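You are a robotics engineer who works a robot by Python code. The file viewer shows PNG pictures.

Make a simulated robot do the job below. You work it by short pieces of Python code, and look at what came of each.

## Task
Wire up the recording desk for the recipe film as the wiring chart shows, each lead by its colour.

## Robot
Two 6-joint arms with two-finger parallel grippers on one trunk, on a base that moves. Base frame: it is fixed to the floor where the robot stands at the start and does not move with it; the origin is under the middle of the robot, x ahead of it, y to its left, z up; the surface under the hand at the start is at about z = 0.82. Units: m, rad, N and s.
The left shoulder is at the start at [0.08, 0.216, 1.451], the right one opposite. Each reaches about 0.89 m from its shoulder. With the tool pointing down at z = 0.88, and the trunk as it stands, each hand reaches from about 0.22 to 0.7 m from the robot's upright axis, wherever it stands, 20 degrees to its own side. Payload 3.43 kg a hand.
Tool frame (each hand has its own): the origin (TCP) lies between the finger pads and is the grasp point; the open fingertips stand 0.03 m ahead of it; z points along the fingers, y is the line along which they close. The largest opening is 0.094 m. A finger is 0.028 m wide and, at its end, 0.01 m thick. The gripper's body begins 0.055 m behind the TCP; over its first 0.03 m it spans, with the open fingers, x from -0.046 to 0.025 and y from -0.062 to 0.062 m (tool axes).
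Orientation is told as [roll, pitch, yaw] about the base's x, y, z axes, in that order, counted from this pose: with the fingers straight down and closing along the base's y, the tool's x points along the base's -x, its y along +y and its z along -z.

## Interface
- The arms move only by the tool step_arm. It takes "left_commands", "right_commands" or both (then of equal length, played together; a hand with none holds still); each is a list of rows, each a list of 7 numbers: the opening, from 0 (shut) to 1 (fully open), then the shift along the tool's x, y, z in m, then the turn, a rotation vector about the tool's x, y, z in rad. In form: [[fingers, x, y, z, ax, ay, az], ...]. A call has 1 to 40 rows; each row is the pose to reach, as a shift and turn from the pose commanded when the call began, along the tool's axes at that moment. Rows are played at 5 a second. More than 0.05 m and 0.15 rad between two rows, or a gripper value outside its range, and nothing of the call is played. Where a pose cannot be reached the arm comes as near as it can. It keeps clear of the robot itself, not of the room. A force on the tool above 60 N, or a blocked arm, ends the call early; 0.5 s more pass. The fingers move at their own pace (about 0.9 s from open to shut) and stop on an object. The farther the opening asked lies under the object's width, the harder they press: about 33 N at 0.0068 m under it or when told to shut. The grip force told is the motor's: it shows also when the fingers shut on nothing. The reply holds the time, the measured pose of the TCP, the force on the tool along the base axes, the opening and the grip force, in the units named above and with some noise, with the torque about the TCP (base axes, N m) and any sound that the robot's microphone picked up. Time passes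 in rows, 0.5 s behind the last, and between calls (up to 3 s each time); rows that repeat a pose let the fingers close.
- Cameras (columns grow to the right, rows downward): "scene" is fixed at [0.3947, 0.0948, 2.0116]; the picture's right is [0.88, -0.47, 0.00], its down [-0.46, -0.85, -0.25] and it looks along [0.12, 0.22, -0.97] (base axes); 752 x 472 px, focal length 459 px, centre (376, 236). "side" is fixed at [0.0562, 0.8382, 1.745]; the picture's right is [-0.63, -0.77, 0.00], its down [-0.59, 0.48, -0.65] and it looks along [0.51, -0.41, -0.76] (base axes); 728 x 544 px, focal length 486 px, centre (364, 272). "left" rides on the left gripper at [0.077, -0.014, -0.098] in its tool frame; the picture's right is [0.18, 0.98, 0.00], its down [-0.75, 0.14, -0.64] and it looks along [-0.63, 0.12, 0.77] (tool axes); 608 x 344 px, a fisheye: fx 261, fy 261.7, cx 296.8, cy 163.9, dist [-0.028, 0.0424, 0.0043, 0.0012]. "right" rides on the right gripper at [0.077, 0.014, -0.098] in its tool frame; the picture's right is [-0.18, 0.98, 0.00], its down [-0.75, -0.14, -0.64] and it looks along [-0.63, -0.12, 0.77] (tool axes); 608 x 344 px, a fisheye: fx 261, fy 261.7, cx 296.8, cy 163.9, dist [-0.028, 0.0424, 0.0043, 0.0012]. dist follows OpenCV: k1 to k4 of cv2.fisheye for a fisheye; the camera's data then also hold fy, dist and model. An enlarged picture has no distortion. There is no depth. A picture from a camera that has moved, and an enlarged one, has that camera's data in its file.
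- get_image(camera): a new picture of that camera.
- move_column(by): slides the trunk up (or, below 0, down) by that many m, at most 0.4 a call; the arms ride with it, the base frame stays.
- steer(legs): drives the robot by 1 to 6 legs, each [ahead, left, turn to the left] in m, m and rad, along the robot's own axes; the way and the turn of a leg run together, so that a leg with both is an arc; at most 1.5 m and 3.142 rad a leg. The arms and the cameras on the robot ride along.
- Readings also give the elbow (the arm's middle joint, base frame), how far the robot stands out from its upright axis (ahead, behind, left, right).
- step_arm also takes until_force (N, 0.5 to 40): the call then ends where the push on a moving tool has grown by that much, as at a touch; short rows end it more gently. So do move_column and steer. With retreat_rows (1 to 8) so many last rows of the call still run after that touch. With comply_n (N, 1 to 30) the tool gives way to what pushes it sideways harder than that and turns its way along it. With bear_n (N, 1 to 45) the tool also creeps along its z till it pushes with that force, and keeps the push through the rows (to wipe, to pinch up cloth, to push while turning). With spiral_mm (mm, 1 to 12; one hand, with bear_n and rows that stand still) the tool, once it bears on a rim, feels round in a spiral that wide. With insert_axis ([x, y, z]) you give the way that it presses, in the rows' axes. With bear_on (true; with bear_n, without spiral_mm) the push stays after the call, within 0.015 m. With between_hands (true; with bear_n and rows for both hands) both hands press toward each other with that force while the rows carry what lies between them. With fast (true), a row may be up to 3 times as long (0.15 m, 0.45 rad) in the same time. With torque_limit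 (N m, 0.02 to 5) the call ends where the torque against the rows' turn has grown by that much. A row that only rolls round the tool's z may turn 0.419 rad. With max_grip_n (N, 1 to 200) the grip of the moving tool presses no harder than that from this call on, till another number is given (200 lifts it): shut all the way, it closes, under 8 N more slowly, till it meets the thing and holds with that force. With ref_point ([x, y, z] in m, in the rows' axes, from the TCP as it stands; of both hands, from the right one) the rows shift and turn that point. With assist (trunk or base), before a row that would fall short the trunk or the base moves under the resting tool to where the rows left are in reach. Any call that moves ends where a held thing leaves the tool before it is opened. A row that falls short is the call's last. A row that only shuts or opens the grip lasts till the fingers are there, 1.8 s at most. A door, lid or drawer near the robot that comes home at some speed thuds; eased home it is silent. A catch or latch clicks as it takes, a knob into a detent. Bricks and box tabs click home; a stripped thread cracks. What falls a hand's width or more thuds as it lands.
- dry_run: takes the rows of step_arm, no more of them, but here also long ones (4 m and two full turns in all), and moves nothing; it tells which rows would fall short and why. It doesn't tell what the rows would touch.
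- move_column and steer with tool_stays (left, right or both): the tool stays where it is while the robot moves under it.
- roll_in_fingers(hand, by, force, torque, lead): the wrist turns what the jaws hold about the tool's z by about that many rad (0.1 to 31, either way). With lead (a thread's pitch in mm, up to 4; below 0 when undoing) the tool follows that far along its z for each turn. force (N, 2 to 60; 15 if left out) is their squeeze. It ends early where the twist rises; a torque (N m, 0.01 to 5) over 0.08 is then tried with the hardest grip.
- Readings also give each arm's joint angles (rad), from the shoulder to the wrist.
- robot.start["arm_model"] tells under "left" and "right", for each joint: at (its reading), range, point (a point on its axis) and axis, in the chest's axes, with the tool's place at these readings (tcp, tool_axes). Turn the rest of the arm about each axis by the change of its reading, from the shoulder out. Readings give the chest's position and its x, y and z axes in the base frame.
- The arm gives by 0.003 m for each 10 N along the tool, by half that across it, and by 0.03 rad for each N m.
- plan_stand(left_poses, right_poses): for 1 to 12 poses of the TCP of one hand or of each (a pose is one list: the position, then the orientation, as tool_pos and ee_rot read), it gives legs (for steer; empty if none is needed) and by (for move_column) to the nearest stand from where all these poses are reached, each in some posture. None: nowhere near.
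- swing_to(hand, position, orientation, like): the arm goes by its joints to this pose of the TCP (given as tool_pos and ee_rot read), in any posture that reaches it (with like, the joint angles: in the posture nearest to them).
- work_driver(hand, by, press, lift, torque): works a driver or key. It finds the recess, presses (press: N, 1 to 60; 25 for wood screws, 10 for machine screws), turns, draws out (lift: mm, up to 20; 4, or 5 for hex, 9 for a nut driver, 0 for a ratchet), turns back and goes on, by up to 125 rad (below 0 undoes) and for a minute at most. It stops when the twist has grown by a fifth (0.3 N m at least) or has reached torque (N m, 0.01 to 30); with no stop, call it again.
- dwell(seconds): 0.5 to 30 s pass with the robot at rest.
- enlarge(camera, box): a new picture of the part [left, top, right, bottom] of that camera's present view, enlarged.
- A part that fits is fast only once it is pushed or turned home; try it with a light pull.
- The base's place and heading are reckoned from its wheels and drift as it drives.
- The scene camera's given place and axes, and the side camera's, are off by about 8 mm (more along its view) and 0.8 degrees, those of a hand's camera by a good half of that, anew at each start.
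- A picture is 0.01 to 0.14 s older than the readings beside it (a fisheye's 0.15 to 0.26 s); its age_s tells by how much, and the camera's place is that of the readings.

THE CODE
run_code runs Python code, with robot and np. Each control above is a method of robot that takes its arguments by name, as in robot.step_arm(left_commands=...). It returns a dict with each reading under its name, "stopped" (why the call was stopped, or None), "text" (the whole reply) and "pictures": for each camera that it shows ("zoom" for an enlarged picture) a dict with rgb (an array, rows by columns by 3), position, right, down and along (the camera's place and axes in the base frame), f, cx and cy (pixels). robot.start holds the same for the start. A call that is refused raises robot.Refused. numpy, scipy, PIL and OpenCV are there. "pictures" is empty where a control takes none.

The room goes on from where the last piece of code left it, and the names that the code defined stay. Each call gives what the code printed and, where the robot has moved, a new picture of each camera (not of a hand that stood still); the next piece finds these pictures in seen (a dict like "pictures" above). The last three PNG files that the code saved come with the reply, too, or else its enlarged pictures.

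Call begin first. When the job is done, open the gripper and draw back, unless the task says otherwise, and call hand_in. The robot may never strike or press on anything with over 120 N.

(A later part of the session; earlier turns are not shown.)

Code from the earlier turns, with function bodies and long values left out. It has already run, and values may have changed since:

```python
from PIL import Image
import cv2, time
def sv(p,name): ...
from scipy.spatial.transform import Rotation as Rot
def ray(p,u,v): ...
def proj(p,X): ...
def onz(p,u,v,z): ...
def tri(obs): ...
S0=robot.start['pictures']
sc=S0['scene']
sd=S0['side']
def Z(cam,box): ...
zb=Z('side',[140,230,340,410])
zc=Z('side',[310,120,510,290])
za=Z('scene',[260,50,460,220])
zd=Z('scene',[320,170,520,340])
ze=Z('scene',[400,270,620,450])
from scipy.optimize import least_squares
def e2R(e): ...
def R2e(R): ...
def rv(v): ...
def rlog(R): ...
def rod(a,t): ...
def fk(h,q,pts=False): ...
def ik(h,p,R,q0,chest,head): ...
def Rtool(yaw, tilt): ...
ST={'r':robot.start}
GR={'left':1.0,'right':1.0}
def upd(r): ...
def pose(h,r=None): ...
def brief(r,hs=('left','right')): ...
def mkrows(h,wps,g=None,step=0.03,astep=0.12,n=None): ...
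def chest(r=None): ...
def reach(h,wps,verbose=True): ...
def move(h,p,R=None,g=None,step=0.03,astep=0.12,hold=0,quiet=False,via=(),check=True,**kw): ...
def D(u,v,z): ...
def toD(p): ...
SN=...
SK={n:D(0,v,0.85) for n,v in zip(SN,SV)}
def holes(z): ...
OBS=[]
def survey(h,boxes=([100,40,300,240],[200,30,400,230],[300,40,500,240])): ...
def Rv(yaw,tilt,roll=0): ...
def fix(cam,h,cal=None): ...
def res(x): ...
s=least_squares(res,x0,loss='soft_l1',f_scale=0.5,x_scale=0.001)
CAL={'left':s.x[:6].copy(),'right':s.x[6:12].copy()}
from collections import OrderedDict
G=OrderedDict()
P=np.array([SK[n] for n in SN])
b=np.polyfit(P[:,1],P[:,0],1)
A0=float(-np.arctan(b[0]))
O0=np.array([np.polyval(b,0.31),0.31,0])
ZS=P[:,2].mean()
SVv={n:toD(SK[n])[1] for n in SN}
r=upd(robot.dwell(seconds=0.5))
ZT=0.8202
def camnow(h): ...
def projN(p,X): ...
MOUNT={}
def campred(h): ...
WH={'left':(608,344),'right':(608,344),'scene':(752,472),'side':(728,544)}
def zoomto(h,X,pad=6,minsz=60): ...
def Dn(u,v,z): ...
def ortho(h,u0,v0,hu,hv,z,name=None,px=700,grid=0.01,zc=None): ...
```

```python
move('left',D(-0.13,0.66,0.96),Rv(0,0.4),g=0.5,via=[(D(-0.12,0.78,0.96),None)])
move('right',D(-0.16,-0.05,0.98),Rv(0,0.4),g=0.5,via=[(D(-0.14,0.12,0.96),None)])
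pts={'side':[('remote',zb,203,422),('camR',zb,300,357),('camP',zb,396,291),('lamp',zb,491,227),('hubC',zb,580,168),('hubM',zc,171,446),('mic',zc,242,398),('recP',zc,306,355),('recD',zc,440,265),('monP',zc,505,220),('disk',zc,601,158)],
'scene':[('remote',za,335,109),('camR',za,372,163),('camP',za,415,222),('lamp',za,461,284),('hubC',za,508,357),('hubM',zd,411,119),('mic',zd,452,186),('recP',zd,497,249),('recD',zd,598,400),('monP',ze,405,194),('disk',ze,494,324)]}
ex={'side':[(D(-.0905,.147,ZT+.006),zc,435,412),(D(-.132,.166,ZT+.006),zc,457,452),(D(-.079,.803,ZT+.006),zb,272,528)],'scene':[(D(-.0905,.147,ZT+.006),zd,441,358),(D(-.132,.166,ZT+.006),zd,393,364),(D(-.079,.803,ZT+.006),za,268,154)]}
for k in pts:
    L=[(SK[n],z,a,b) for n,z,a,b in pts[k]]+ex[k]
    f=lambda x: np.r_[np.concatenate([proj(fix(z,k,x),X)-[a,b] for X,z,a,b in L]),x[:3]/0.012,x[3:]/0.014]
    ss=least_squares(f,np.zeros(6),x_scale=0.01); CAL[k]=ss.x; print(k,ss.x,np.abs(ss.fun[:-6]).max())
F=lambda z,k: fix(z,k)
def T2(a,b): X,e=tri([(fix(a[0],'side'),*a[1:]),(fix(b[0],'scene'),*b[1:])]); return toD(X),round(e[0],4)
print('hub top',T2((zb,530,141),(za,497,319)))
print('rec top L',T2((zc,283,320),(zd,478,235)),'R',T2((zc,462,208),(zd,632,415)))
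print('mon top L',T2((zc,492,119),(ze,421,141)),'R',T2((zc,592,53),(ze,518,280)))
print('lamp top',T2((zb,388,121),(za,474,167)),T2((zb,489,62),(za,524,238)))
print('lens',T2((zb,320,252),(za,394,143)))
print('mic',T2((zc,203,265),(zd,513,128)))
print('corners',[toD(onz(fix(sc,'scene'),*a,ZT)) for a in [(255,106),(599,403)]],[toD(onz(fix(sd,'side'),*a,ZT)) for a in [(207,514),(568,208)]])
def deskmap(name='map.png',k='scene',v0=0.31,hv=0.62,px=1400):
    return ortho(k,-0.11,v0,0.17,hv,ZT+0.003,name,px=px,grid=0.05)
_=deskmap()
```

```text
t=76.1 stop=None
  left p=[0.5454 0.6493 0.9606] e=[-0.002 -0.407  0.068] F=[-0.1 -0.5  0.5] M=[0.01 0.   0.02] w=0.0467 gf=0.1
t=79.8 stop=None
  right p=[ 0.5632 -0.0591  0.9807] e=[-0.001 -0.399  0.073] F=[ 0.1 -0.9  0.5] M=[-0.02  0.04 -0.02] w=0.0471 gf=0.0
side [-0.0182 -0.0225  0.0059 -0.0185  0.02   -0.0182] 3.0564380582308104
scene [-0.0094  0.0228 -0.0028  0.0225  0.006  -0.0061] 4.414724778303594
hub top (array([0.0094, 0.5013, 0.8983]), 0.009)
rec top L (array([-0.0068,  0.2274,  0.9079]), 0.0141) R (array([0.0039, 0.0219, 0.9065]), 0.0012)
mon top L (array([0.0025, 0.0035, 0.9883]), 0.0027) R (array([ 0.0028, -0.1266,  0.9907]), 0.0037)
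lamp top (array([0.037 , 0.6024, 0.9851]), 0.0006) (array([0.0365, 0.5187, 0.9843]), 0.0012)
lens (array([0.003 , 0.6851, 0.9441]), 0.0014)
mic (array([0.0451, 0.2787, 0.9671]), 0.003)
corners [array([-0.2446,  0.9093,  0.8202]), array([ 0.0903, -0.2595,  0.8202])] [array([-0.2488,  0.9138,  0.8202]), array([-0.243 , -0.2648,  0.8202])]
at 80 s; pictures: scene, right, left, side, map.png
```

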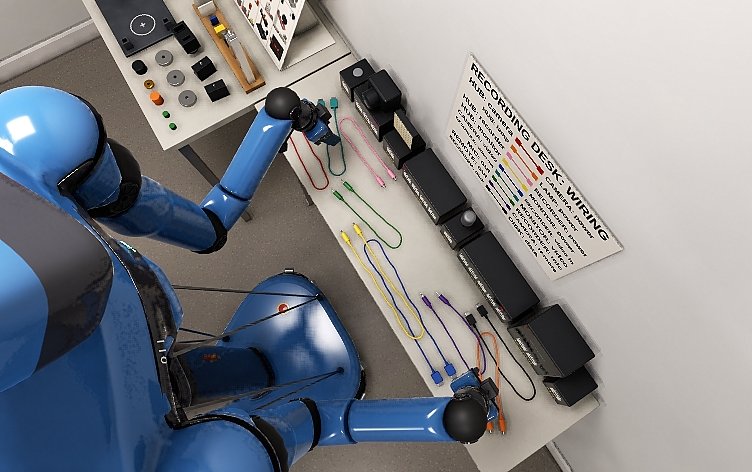

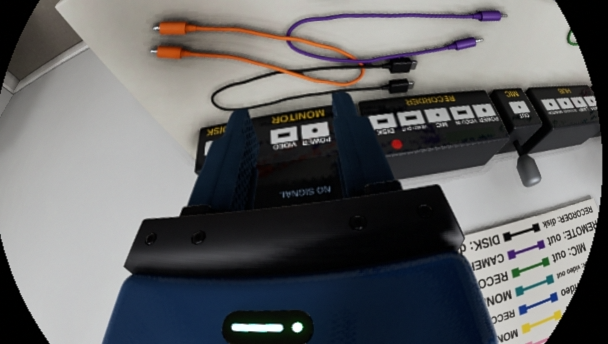

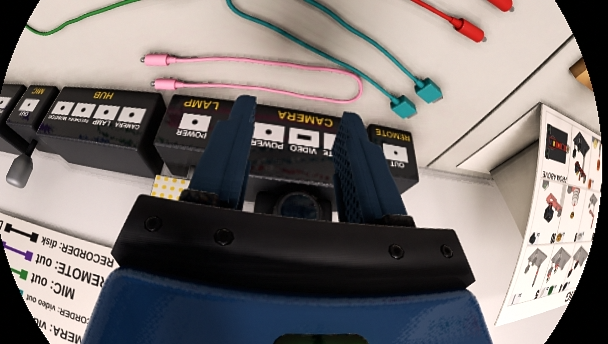

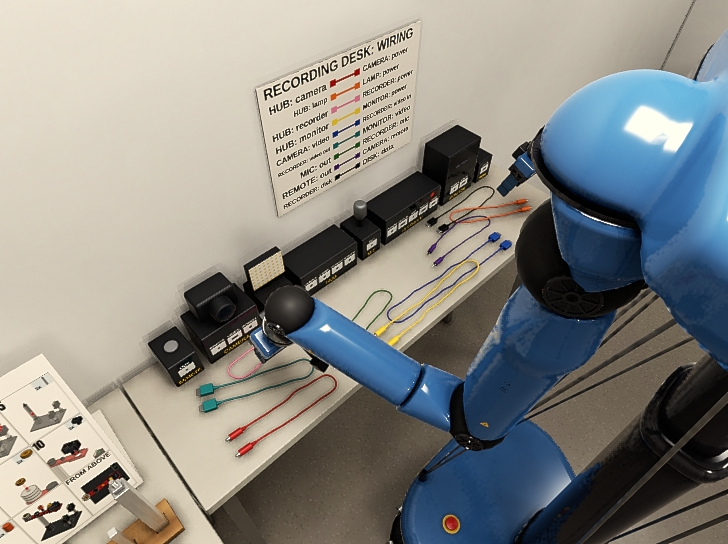

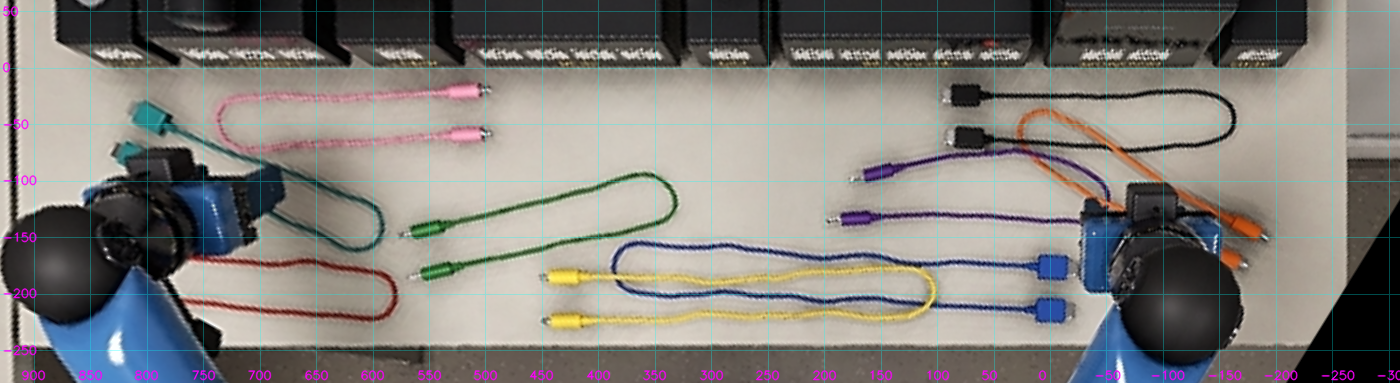

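```python
from scipy.optimize import minimize
KIND={'red':'barrel','orange':'barrel','pink':'barrel','yellow':'barrel','green':'jack','purple':'jack','blue':'hdmi','teal':'hdmi','black':'usb'}
DIM={'barrel':dict(w=.014,t=.014,L=.025,pin=.010,pw=.0055,pt=.0055,round=True),'jack':dict(w=.012,t=.012,L=.025,pin=.014,pw=.0035,pt=.0035,round=True),
     'hdmi':dict(w=.020,t=.011,L=.025,pin=.009,pw=.014,pt=.0045,round=False),'usb':dict(w=.017,t=.010,L=.025,pin=.010,pw=.012,pt=.0045,round=False)}
def cmask(rgb,col):
    hsv=cv2.cvtColor(cv2.GaussianBlur(rgb,(0,0),1.0),cv2.COLOR_RGB2HSV).astype(int); H,S,V=hsv[...,0]*2,hsv[...,1],hsv[...,2]
    if col=='red': return ((H>345)|(H<10))&(S>150)&(V>35)
    if col=='pink': return ((H>315)&(H<358))&(S>55)&(S<175)&(V>70)
    if col=='orange': return (H>10)&(H<32)&(S>140)&(V>55)
    if col=='yellow': return (H>36)&(H<62)&(S>125)&(V>60)
    if col=='green': return (H>90)&(H<150)&(S>100)&(V>15)
    if col=='teal': return (H>160)&(H<194)&(S>110)&(V>25)
    if col=='blue': return (H>215)&(H<245)&(S>140)&(V>40)
    if col=='purple': return (H>250)&(H<300)&(S>90)&(V>20)
    if col=='black': return (V<38)
def ring(x,w,t,rnd):
    if rnd: a=np.linspace(0,2*np.pi,24,endpoint=False); return np.stack([x+0*a,w/2*np.cos(a),t/2*np.sin(a)],1)
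    c=0.0006; return np.array([[x,sy*(w/2-c*k),sz*(t/2-c*(1-k))] for sy in(-1,1) for sz in(-1,1) for k in (0,1)])
def parts(kind):
    d=DIM[kind]
    return [np.vstack([ring(0,d['w'],d['t'],d['round']),ring(-d['L'],d['w'],d['t'],d['round'])]),
            np.vstack([ring(-d['L'],.008,.008,True),ring(-d['L']-.010,.0056,.0056,True)]),
            np.vstack([ring(-d['L']-.010,.004,.004,True),ring(-d['L']-.016,.004,.004,True)]),
            np.vstack([ring(0,d['pw'],d['pt'],d['round']),ring(d['pin'],d['pw'],d['pt'],d['round'])])]
def Rp(yaw,pitch=0,roll=0): return Rot.from_euler('xyz',[roll,-pitch,yaw+A0]).as_matrix()
def sil(cam,kind,F,R,idx=(0,1,2),shape=None):
    m=np.zeros(shape or cam['rgb'].shape[:2],np.uint8); P=parts(kind)
    for i in idx:
        uv=projN(cam,F+P[i]@R.T); cv2.fillConvexPoly(m,cv2.convexHull(np.round(uv*16).astype(np.int32)),255,cv2.LINE_AA,4)
    return m
def overlay(cam,kind,F,R,im=None,col=(255,255,0)):
    im=cam['rgb'].copy() if im is None else im
    for P in parts(kind):
        uv=projN(cam,F+P@R.T); cv2.polylines(im,[cv2.convexHull(np.round(uv*16).astype(np.int32))],True,col,1,cv2.LINE_AA,4)
    return im
def findplug(h,col,u,v,yaw,name='a.png',dz=0,cam=None):
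    kind=KIND[col]; z=ZT+DIM[kind]['t']/2+dz
    c=D(u,v,z)+Rp(yaw)@[-.012,0,0]
    cam=cam or zoomto(h,[c+[a,b,0] for a in(-.03,.03) for b in(-.03,.03)])
    m=cmask(cam['rgb'],col).astype(np.float32)
    w=(2*m-1)
    def cost(x,W): return -float((sil(cam,kind,D(x[0],x[1],z),Rp(x[2]))/255.*W).sum())
    Wb=cv2.GaussianBlur(w,(0,0),3)
    best=min(((cost([u+a,v+b,yaw+c],Wb),[u+a,v+b,yaw+c]) for a in np.arange(-.009,.0091,.003) for b in np.arange(-.009,.0091,.003) for c in(-.3,0,.3)),key=lambda t:t[0])[1]
    x=np.array(best); Wb=cv2.GaussianBlur(w,(0,0),1)
    for st in (1,.3):
        x=minimize(cost,x,args=(Wb,),method='Nelder-Mead',options=dict(initial_simplex=np.vstack([x,x+np.diag([.002,.002,.12])*st]),xatol=2e-5,fatol=0.5)).x
    s_=sil(cam,kind,D(x[0],x[1],z),Rp(x[2]))>127; fill=(m[s_]).mean()
    print('plug',col,'u,v,yaw',x,'fill %.3f'%fill)
    if name: Image.fromarray(overlay(cam,kind,D(x[0],x[1],z),Rp(x[2]))).save(name)
    return x
def gpose(u,v,yaw,tilt=0.4,margin=0.002,clear=0.0,side=0.0):
    s=0.0135*np.cos(tilt)+0.03*np.sin(tilt)+margin; hz=0.0135*np.sin(tilt)+0.03*np.cos(tilt)+clear
    return D(u,v,ZT+hz)+Rp(yaw)@[-s,side,0], Rv(yaw,tilt)
def gw(w): return float(np.clip(w/0.094,0,1))
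p,R=gpose(-0.072,0.503,-np.pi/2,0.35,clear=0.045)
move('left',p+[0,0,0.03],R,g=gw(0.046))
move('left',p-Rp(-np.pi/2)@[-0.02,0,0],R,hold=1)
x=findplug('left','pink',-0.059,0.503,-np.pi/2)
```

```text
t=83.1 stop=None
  left p=[0.6123 0.5218 0.9278] e=[ 0.    -0.351 -1.509] F=[-0.6  0.1  0.9] M=[ 0.   -0.01 -0.04] w=0.0467 gf=0.0
t=83.9 stop=None
  left p=[0.6137 0.5037 0.8963] e=[-0.002 -0.348 -1.5  ] F=[-0.5  0.2  0.5] M=[-0.03  0.03  0.  ] w=0.0467 gf=0.0
plug pink u,v,yaw [-0.0573  0.5039 -1.521 ] fill 0.900
at 84 s; pictures: scene, left, side, a.png
```

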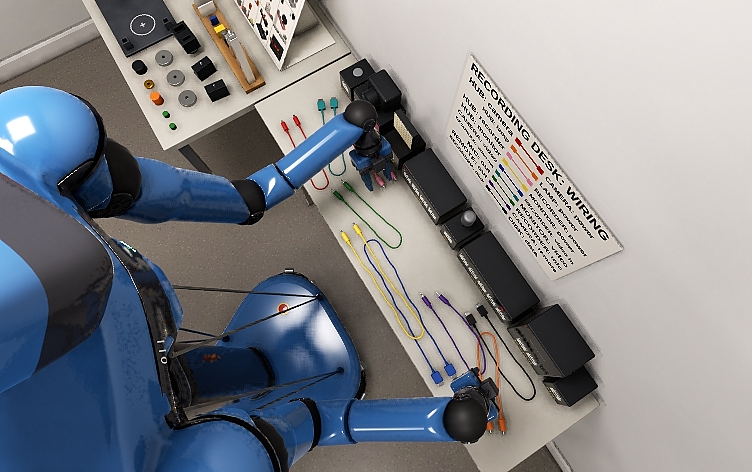

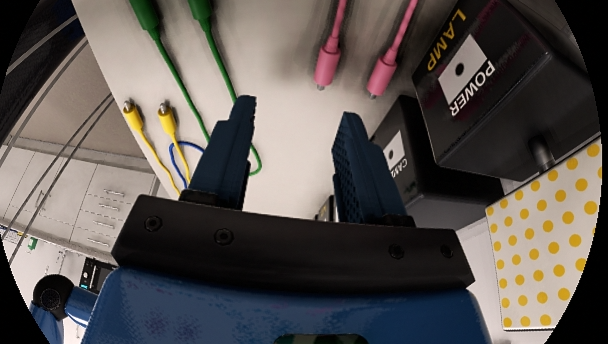

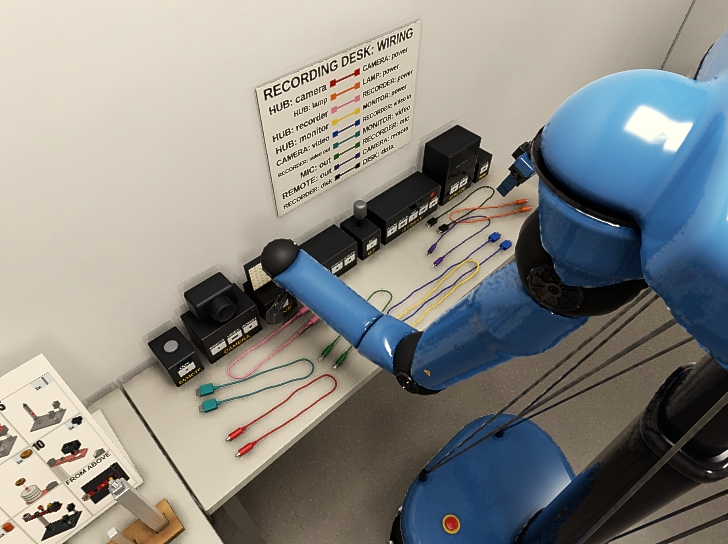

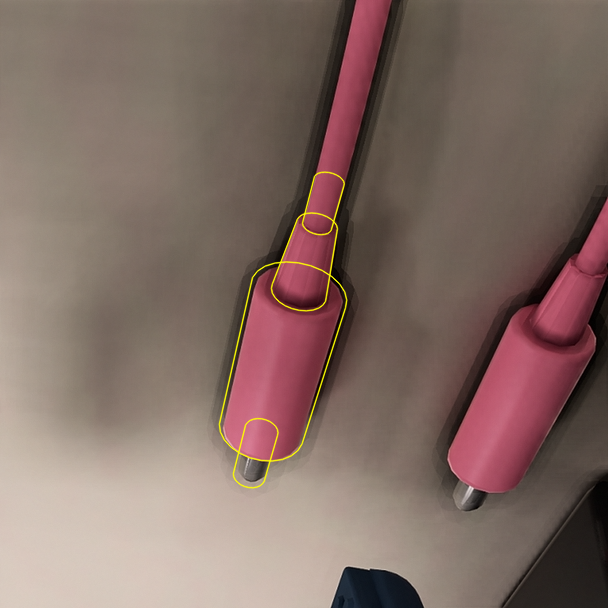

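```python
DIM['barrel'].update(w=.013,t=.013,pin=.0095)
x=findplug('left','pink',*x)
TILT=0.35
p,R=gpose(x[0],x[1],x[2],TILT,side=-0.011)
print(toD(p))
move('left',p+[0,0,0.025],R)
move('left',p+[0,0,0.006],R,step=0.01)
r=move('left',p+[0,0,-0.003],R,step=0.0015,until_force=2.5)
print('dz',r['left_tool_pos'][2]-p[2])
def grip(h,g,n=2,**kw):
    GR[h]=g; r=upd(robot.step_arm(**{h+'_commands':[[float(g),0,0,0,0,0,0]]*n},**kw)); brief(r,(h,)); return r
r=grip('left',0.0,3)
zz=Z('left',[240,40,360,160]); sv(zz,'b.png')
```

```text
plug pink u,v,yaw [-0.0571  0.5032 -1.5185] fill 0.956
[-0.0694  0.5276  0.853 ]
t=84.6 stop=None
  left p=[0.6137 0.5236 0.8786] e=[-0.001 -0.35  -1.449] F=[ 0.1  0.3 -0.8] M=[0.01 0.   0.03] w=0.0467 gf=0.0
t=85.4 stop=None
  left p=[0.6171 0.5224 0.8615] e=[-0.002 -0.348 -1.448] F=[-0.1  0.1 -0.9] M=[0.   0.   0.02] w=0.0467 gf=0.1
t=87.3 stop=stopped in row 7 (left hand): the force on the tool changed by as much as was asked; the commanded pose now lies on the row's line, as far along as the tool got
  left p=[0.6177 0.5226 0.8534] e=[ 0.001 -0.352 -1.458] F=[ 0.3 -1.   1.1] M=[-0.02  0.01  0.  ] w=0.0464 gf=0.1
dz 0.00038969821393008974
t=88.6 stop=None
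  left p=[0.6163 0.5227 0.8522] e=[ 0.    -0.35  -1.456] F=[-0.4 -0.2  0.1] M=[ 0.02 -0.01  0.03] w=0.0114 gf=32.6
at 89 s; pictures: scene, left, side, a.png, b.png
```

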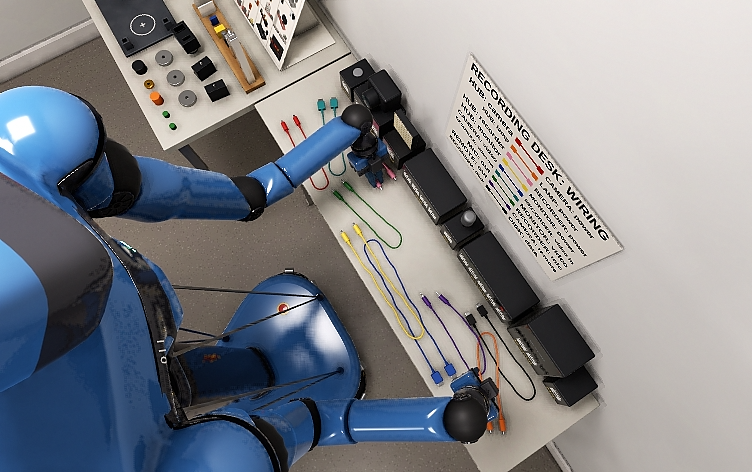

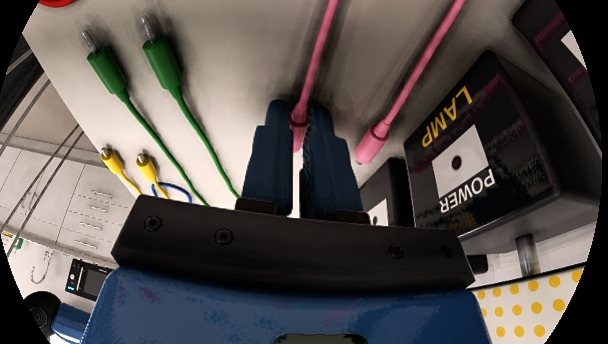

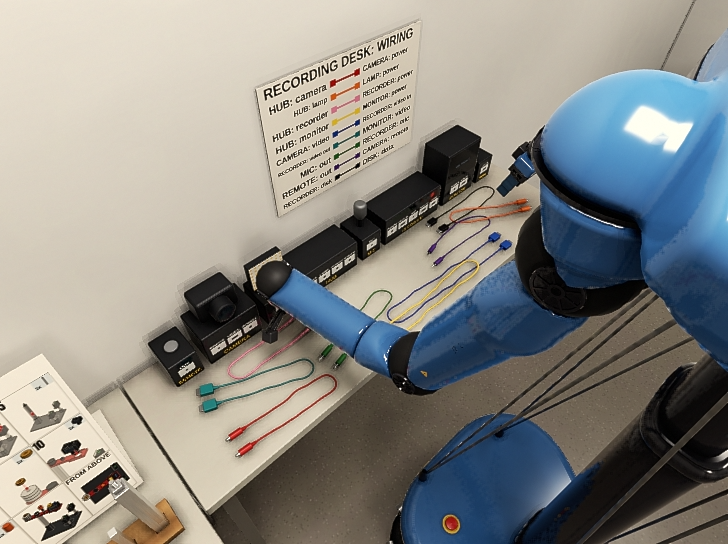

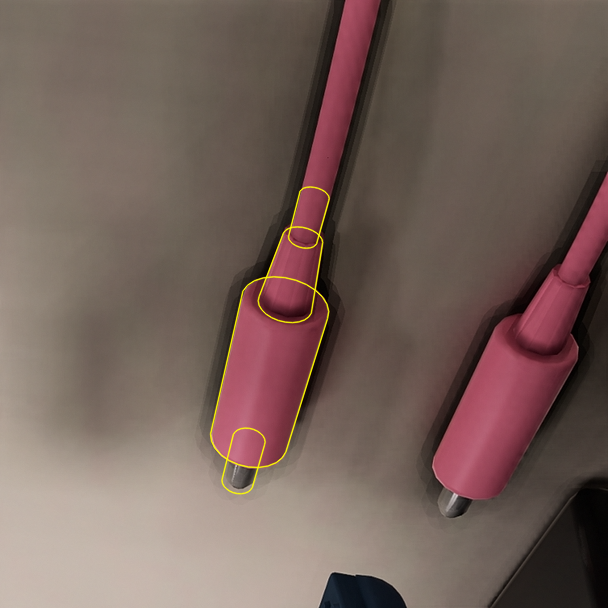

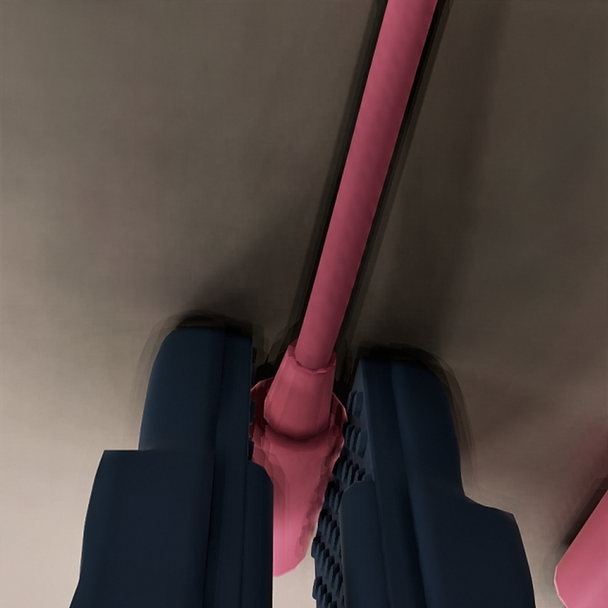

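```python
HOLD={}
def sethold(h,col,x,tilt):
    p,R=pose(h); k=KIND[col]
    F=R.T@(D(x[0],x[1],ZT+DIM[k]['t']/2)-p); F[1]=0
    HOLD[h]=dict(col=col,kind=k,F=F,R=Rv(0,tilt).T@Rp(0),tilt=tilt); print('hold',F)
def plugpose(h):
    p,R=pose(h); H=HOLD[h]; return p+R@H['F'],R@H['R']
def toolfor(h,F,Rpl):
    H=HOLD[h]; R=Rpl@H['R'].T; return np.array(F)-R@H['F'],R
def mplug(h,u,v,z,yaw=0,pitch=0,roll=0,via=(),**kw):
    return move(h,*toolfor(h,D(u,v,z),Rp(yaw,pitch,roll)),via=[toolfor(h,D(*w[:3]),Rp(*w[3:])) for w in via],**kw)
sethold('left','pink',x,TILT)
mplug('left',-0.085,0.50,0.875,x[2],step=0.015)
mplug('left',-0.11,0.22,0.885,-0.9,via=[(-0.11,0.38,0.885,-1.4)],step=0.02)
mplug('left',-0.035,SVv['recP'],ZS,0,via=[(-0.07,0.21,0.87,0)],step=0.02)
for tl in (0.5,0.7,0.9):
  for yw in (1.0,1.3): print(tl,yw,reach('right',[(D(-0.095,0.05,0.93),Rv(yw,tl))]))
```

```text
hold [-0.0148  0.      0.0325]
t=89.9 stop=None
  left p=[0.597  0.5183 0.902 ] e=[ 0.001 -0.35  -1.455] F=[-0.1 -0.2  0.1] M=[ 0.   -0.01  0.  ] w=0.0114 gf=32.6
t=93.6 stop=None
  left p=[0.5809 0.2316 0.9103] e=[-0.003 -0.353 -0.826] F=[-0.7  0.6  0. ] M=[ 0.01 -0.02 -0.03] w=0.0114 gf=32.6
t=96.2 stop=None
  left p=[0.6453 0.2035 0.8857] e=[ 0.005 -0.353  0.063] F=[ 0.   0.3 -0.9] M=[ 0.01  0.02 -0.02] w=0.0114 gf=33.2
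0.5 1.0 ((np.float64(1.1375141473220383e-05), np.float64(0.32560418503590416)), array([ 0.3336,  0.1094,  0.    ,  1.7154,  0.4875, -1.6815, -1.2407]))
0.5 1.3 ((np.float64(8.774541547780336e-06), np.float64(0.2020681414330332)), array([ 0.3398,  0.1898,  0.    ,  1.6121,  0.514 , -1.8051, -1.5162]))
0.7 1.0 ((np.float64(1.2638984930386444e-05), np.float64(0.36386102364068496)), array([ 0.4186,  0.0846,  0.    ,  1.6731,  0.6906, -1.6156, -1.3327]))
0.7 1.3 ((np.float64(1.628044351950608e-05), np.float64(0.2226638638569607)), array([ 0.4191,  0.1947,  0.    ,  1.5329,  0.7103, -1.7845, -1.58  ]))
0.9 1.0 ((np.float64(2.7001658888195307e-05), np.float64(0.38827269733995684)), array([ 0.4923,  0.0731,  0.    ,  1.5951,  0.8957, -1.5683, -1.4441]))
0.9 1.3 ((np.float64(3.0096755947824044e-05), np.float64(0.23368804757673223)), array([ 0.4846,  0.21  ,  0.    ,  1.4206,  0.8975, -1.7734, -1.6558]))
at 96 s; pictures: scene, left, side
```

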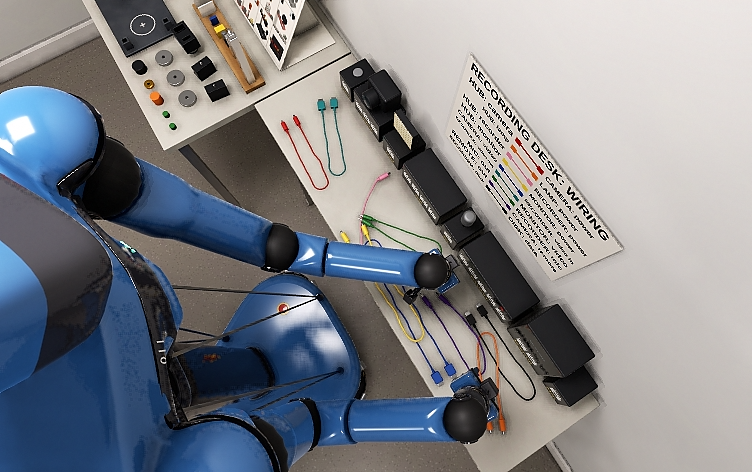

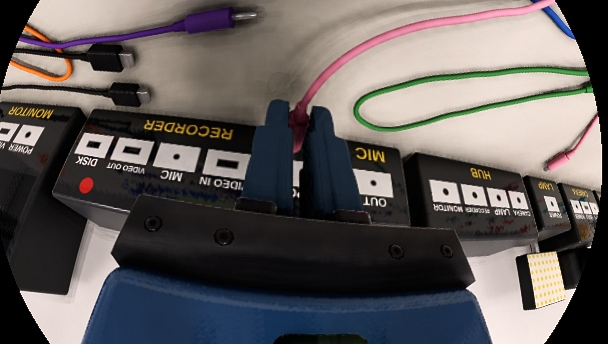

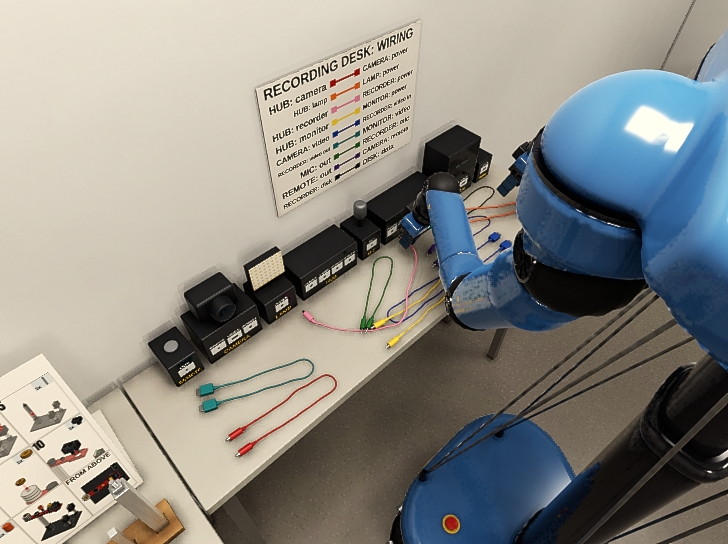

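```python
move('right',D(-0.09,0.06,0.93),Rv(1.25,0.7),g=1.0,via=[(D(-0.13,0.0,0.96),Rv(0.9,0.6))],hold=1)
F,Rl=plugpose('left'); print(toD(F))
cam=zoomto('right',[F+[a,0,b] for a in(-.04,.045) for b in(-.02,.02)])
im=overlay(cam,'barrel',F,Rl); uv=proj(cam,SK['recP']); cv2.circle(im,tuple(int(round(a)) for a in uv),3,(0,255,0),1)
Image.fromarray(im).save('a.png')
_=deskmap()
```

```text
t=102.2 stop=None
  right p=[0.6264 0.0555 0.9312] e=[ 0.    -0.696  1.319] F=[ 0.3 -0.6 -0.3] M=[ 0.   -0.01  0.02] w=0.0937 gf=0.1
[-0.0353  0.2073  0.8606]
at 103 s; pictures: scene, right, side, a.png, map.png
```

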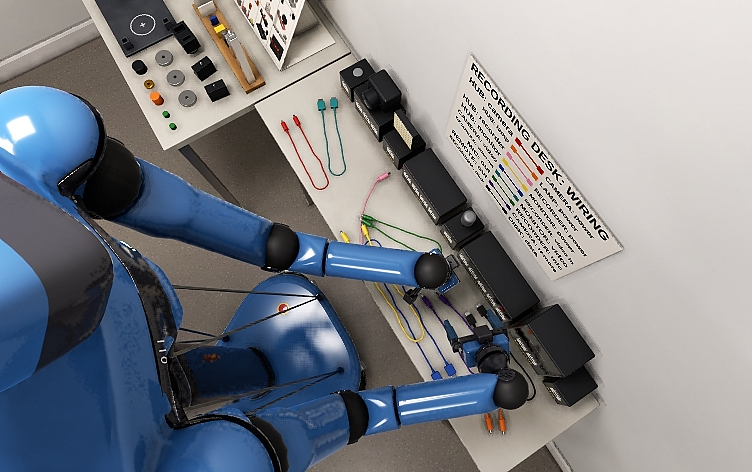

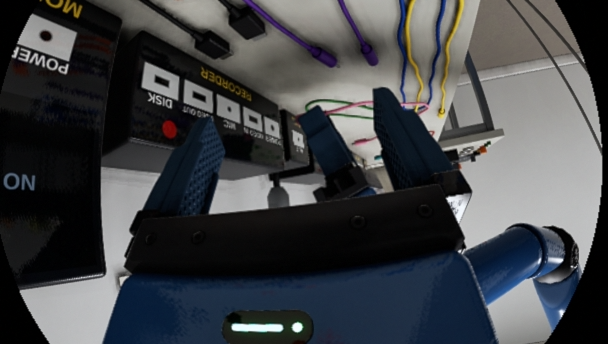

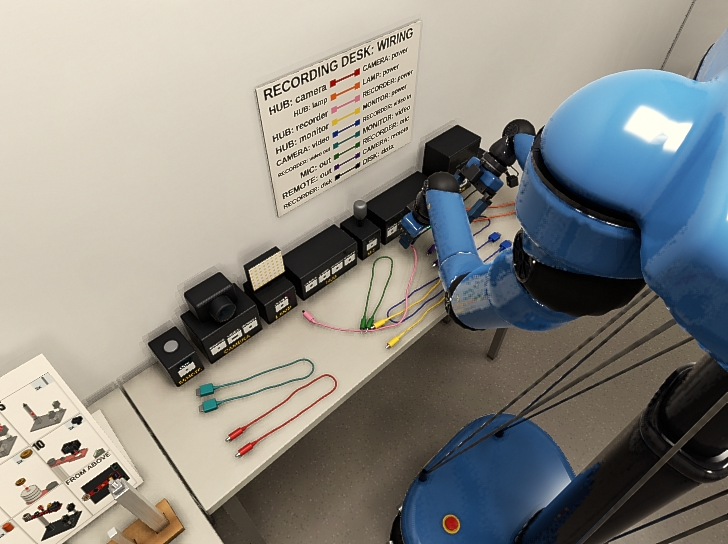

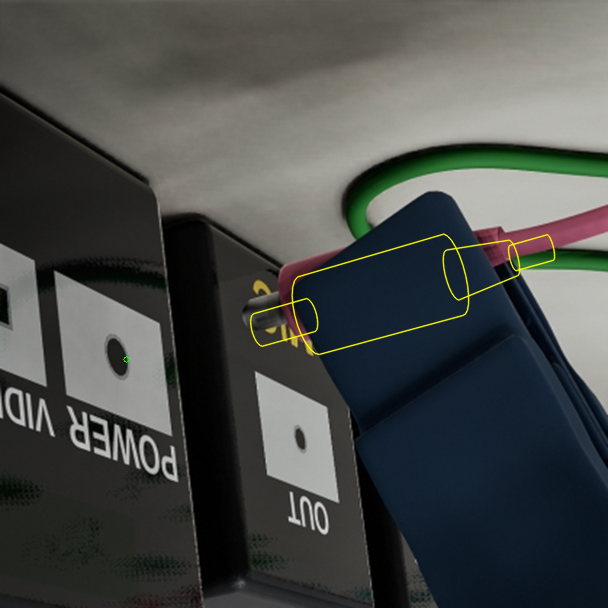

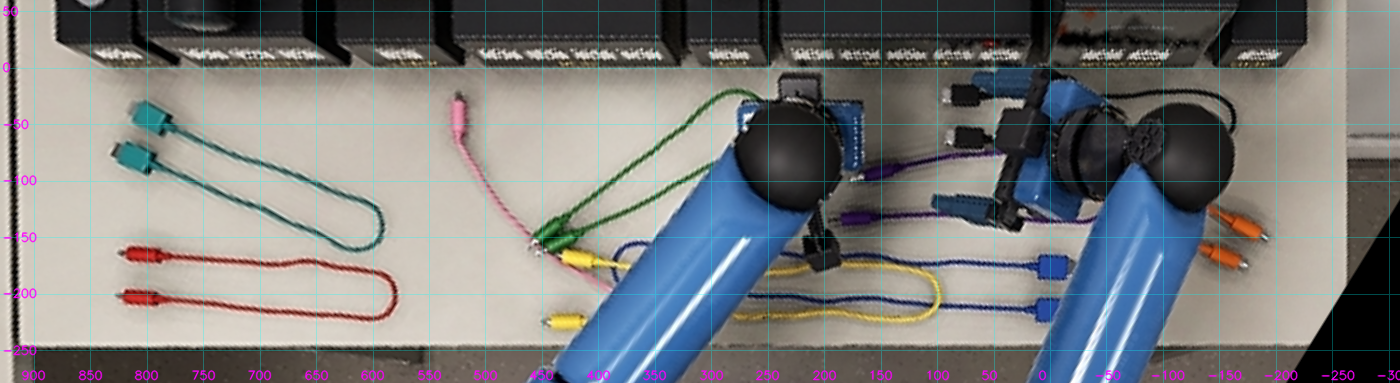

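```python
def shift_hold(h,du=0,dv=0,dz=0):
    H=HOLD[h]; H['F']=H['F']+H['R']@np.array([du,dv,dz])
def fine(h,u,v,z,yaw=0,pitch=0,roll=0,tol=0.0005,n=3):
    for i in range(n):
        mplug(h,u,v,z,yaw,pitch,roll,step=0.008,astep=0.05,hold=1,quiet=True)
        F,R=plugpose(h); e=toD(F)-[u,v,z]; a=rlog(R@Rp(yaw,pitch,roll).T)
        if np.abs(e).max()<tol and np.abs(a).max()<0.01: break
    print('fine err',e,a)
def sideview(hc,h,sock,name='a.png',ext=.03):
    F,Rl=plugpose(h); cam=zoomto(hc,[F+[a,0,b] for a in(-ext,ext*.7) for b in(-.015,.015)],minsz=50)
    im=overlay(cam,HOLD[h]['kind'],F,Rl); uv=proj(cam,SK[sock]); cv2.circle(im,tuple(int(round(a)) for a in uv),3,(0,255,0),1)
    if hc in MOUNT: im=im[::-1,::-1]
    Image.fromarray(im).save(name); return cam
def local(h,boxes=([130,70,290,230],[310,70,470,230])):
    out=[]
    for box in boxes:
        z=fix(Z(h,box),h)
        for c in holes(z):
            o,d=ray(z,*c); od=toD(o); dd=toD(o+d)-od; X=od-dd*od[0]/dd[0]
            n=min(SN,key=lambda n:abs(SVv[n]-X[1])); e=X[1:]-[SVv[n],ZS]
            if np.abs(e).max()<0.008: out.append((n,e)); print('  ',n,(e*1000).round(1))
    return out
shift_hold('left',0.0005,0,-0.0015)
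fine('left',-0.013,SVv['recP'],ZS)
local('left')
cam=sideview('right','left','recP')
zz=Z('left',[250,80,350,180]); Image.fromarray(zz['rgb'][::-1,::-1]).save('b.png')
```

```text
fine err [ 0.     -0.0002  0.0001] [ 0.0029 -0.0008  0.0014]
   recVI [0.8 1.1]
   recM [0.2 1.2]
   hubM [0.4 0.7]
   mic [0.2 0.8]
at 109 s; pictures: scene, left, side, a.png, b.png
```

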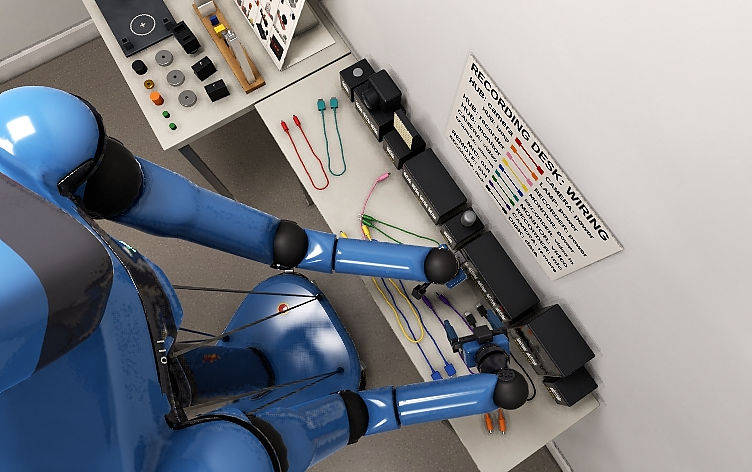

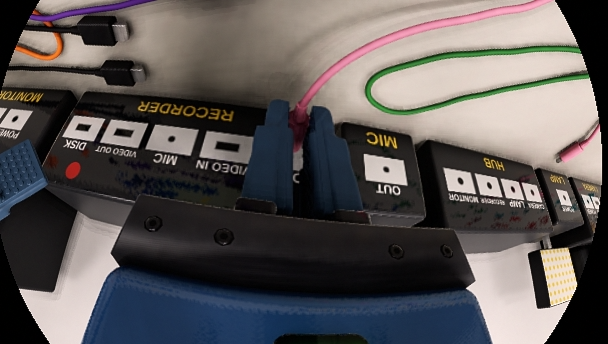

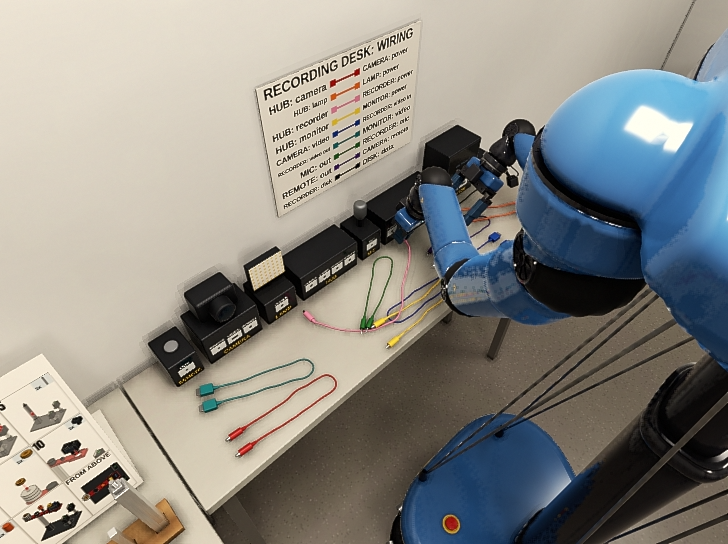

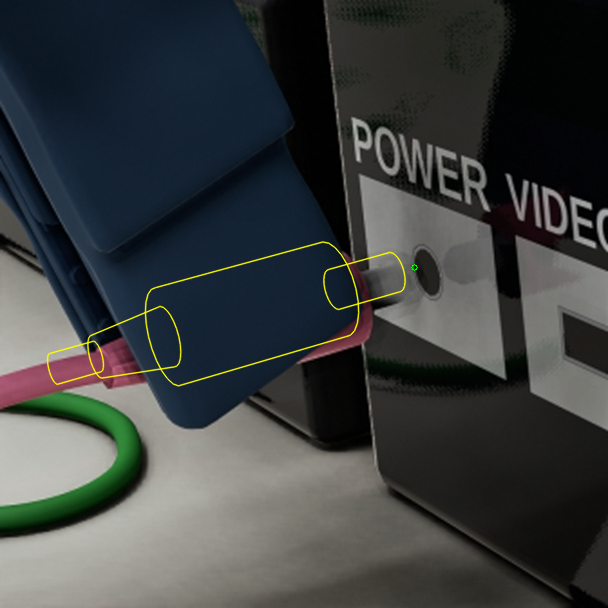

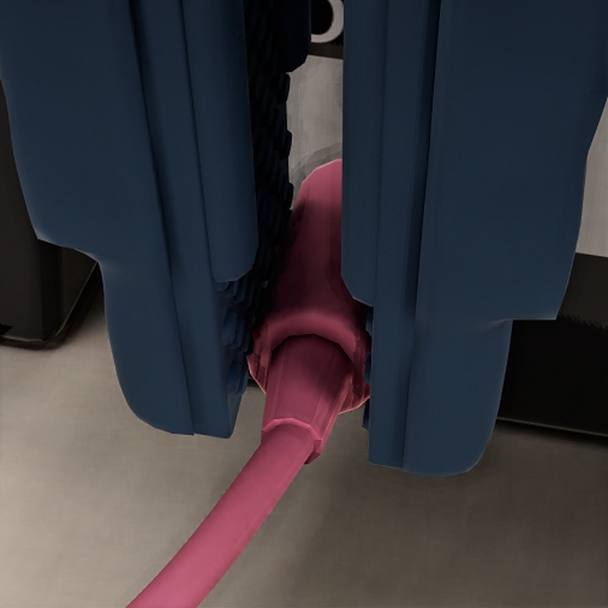

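```python
def force(h,t=0.6):
    r=upd(robot.dwell(seconds=t)); f=np.array(r[h+'_ft_force']); return rod(np.array([0,0,1.]),-A0)@f
def extra(r):
    keys=('time','left_','right_','trunk','robot x','stands','chest','left joints','right joints')
    for l in r['text'].split('\n'):
        if not l.startswith(keys): print('  >>',l)
def state(h):
    f=force(h); F,R=plugpose(h); print('  plug',(toD(F)*1000).round(1),'F',f.round(1),'w',ST['r'][h+'_width']); return toD(F),f
v,z=SVv['recP']+0.0004,ZS+0.001
fine('left',-0.013,v,z)
state('left')
r=mplug('left',0.001,v,z,step=0.001,until_force=4,quiet=True); extra(r)
state('left')
cam=sideview('right','left','recP')
```

```text
fine err [ 0.0002 -0.0002  0.0002] [-0.0046 -0.0013  0.0027]
  plug [-12.7 207.7 860.6] F [-0.4  0.1 -0.1] w 0.0114
t=114.9 stop=stopped in row 5 (left hand): the force on the tool changed by as much as was asked; the commanded pose now lies on the row's line, as far along as the tool got
  left p=[0.6699 0.2052 0.887 ] e=[-0.005 -0.351  0.07 ] F=[ 0.5 -1.2 -0.1] M=[-0.03  0.03 -0.04] w=0.0114 gf=33.1
  >> stopped in row 5 (left hand): the force on the tool changed by as much as was asked; the commanded pose now lies on the row's line, as far along as the tool got
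  plug [-10.5 207.3 860.1] F [-0.4 -1.8  0.3] w 0.0114
at 115 s; pictures: scene, left, side, a.png
```

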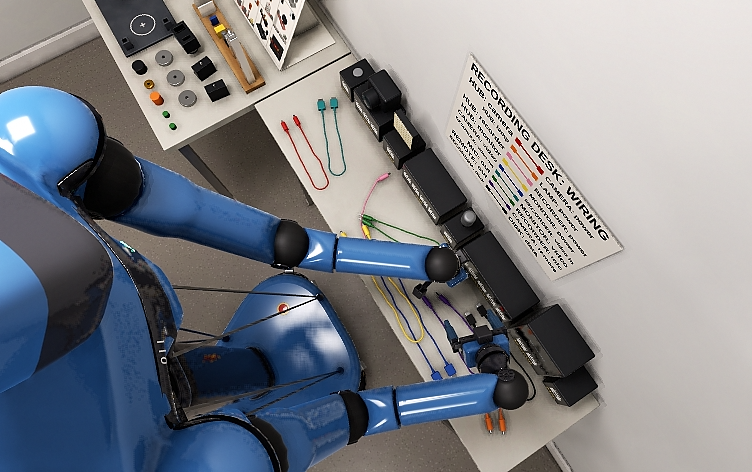

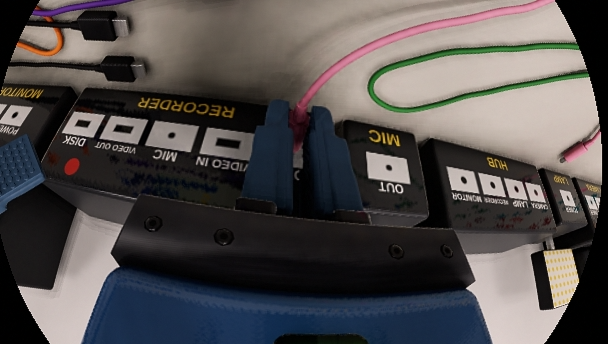

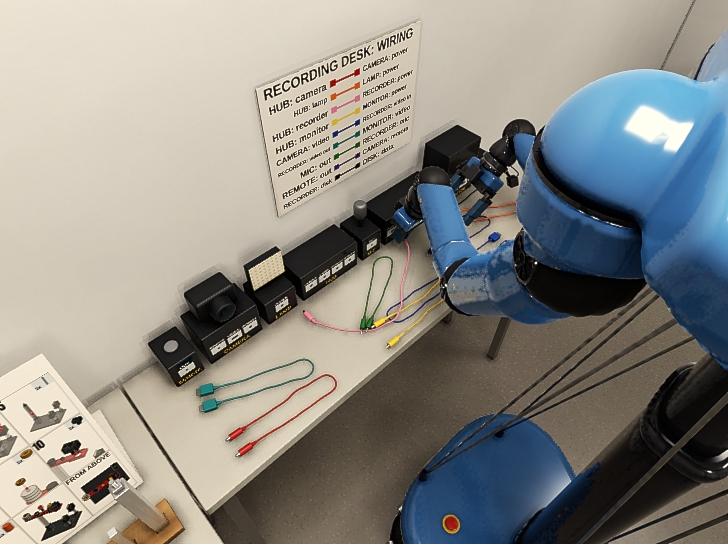

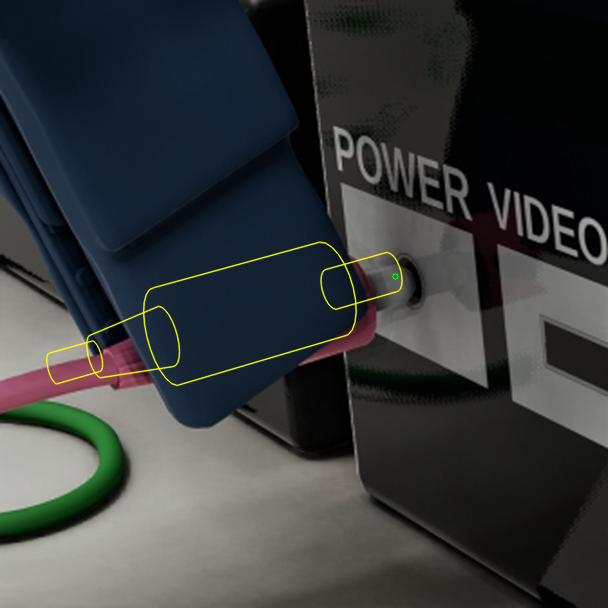

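```python
def feel(h,n=15,sp=2.5):
    p,R=pose(h); ax=R.T@Rp(0)[:,0]
    r=upd(robot.step_arm(**{h+'_commands':[[GR[h],0,0,0,0,0,0]]*3},bear_n=n,spiral_mm=sp,insert_axis=[float(a) for a in ax])); extra(r); return r
t=ST['r']['time']; r=feel('left'); print(r['time']-t)
state('left')
cam=sideview('right','left','recP')
```

```text
>> the left tool went since the first touch: [0.0084, 0.0, 0.0012]
  >> heard: snap
  >> stopped in row 3 (left hand): it sank and bears again, or is held from two sides; the commanded pose is now the measured one
3.9000000000000057
  plug [ -0.7 206.4 858.7] F [-3.  -1.   2.1] w 0.0114
at 120 s; pictures: scene, left, side, a.png
```

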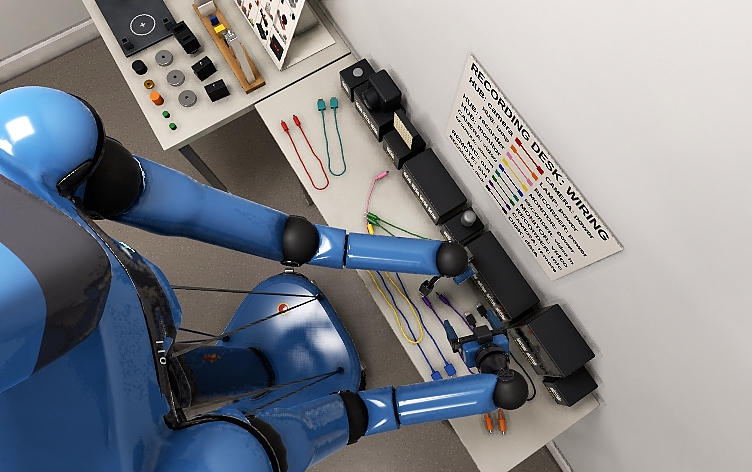

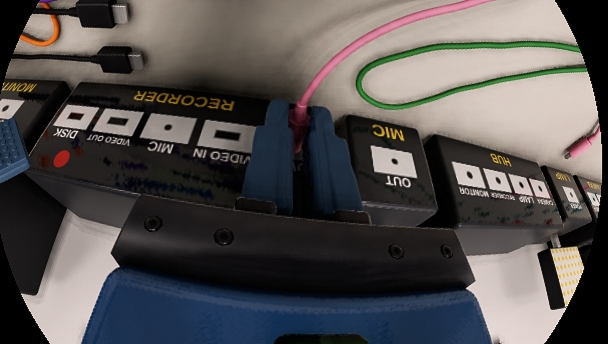

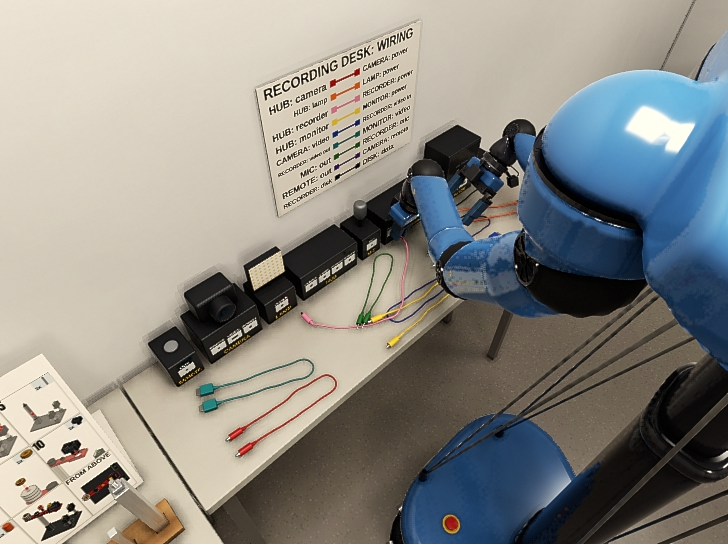

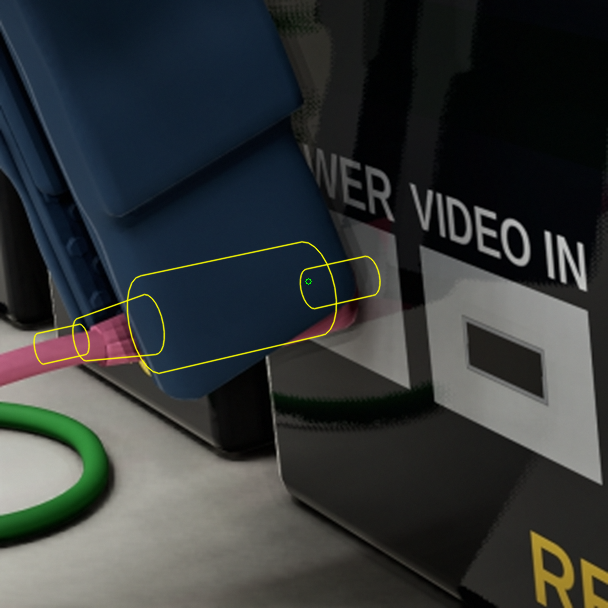

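```python
def nudge(h,du=0,dv=0,dz=0,n=2,**kw):
    p,R=pose(h); d=R.T@Rp(0)@np.array([du,dv,dz])
    rows=[[GR[h],*map(float,d*i/n),0,0,0] for i in range(1,n+1)]
    r=upd(robot.step_arm(**{h+'_commands':rows},**kw)); extra(r); return r
for i in range(4):
    nudge('left',-0.0005); P_,f=state('left')
    if f[0]>1.8: break
nudge('left',0.003,n=10,until_force=10); state('left')
grip('left',gw(0.021),2)
p,R=pose('left')
move('left',p+Rp(0)@[-0.012,0,0.05],R,via=[(p+Rp(0)@[-0.003,0,0.02],R)],step=0.01)
cam=zoomto('right',[SK['recP']+[a,0,b] for a in(-.045,.01) for b in(-.015,.015)],minsz=50); Image.fromarray(cam['rgb'][::-1,::-1]).save('a.png')
```

```text
plug [ -0.6 206.4 858.7] F [-2.7 -0.4  2.3] w 0.0114
  plug [ -0.7 206.3 858.7] F [-1.2  0.3 -0.2] w 0.0114
  plug [ -0.7 206.3 858.7] F [-1.7  0.9  0.9] w 0.0114
  plug [ -0.7 206.2 858.7] F [0.5 1.1 0.5] w 0.0114
  plug [ -0.6 206.3 858.6] F [-4.1  0.5  2.1] w 0.0114
t=128.2 stop=None
  left p=[0.6835 0.204  0.8882] e=[ 0.003 -0.29   0.077] F=[-0.5 -0.5  0.2] M=[ 0.   -0.03 -0.01] w=0.0212 gf=0.2
t=129.9 stop=None
  left p=[0.6715 0.2046 0.9371] e=[ 0.005 -0.29   0.077] F=[ 0.2 -0.1 -0.1] M=[0.02 0.01 0.  ] w=0.0212 gf=0.1
at 130 s; pictures: scene, left, side, a.png
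```

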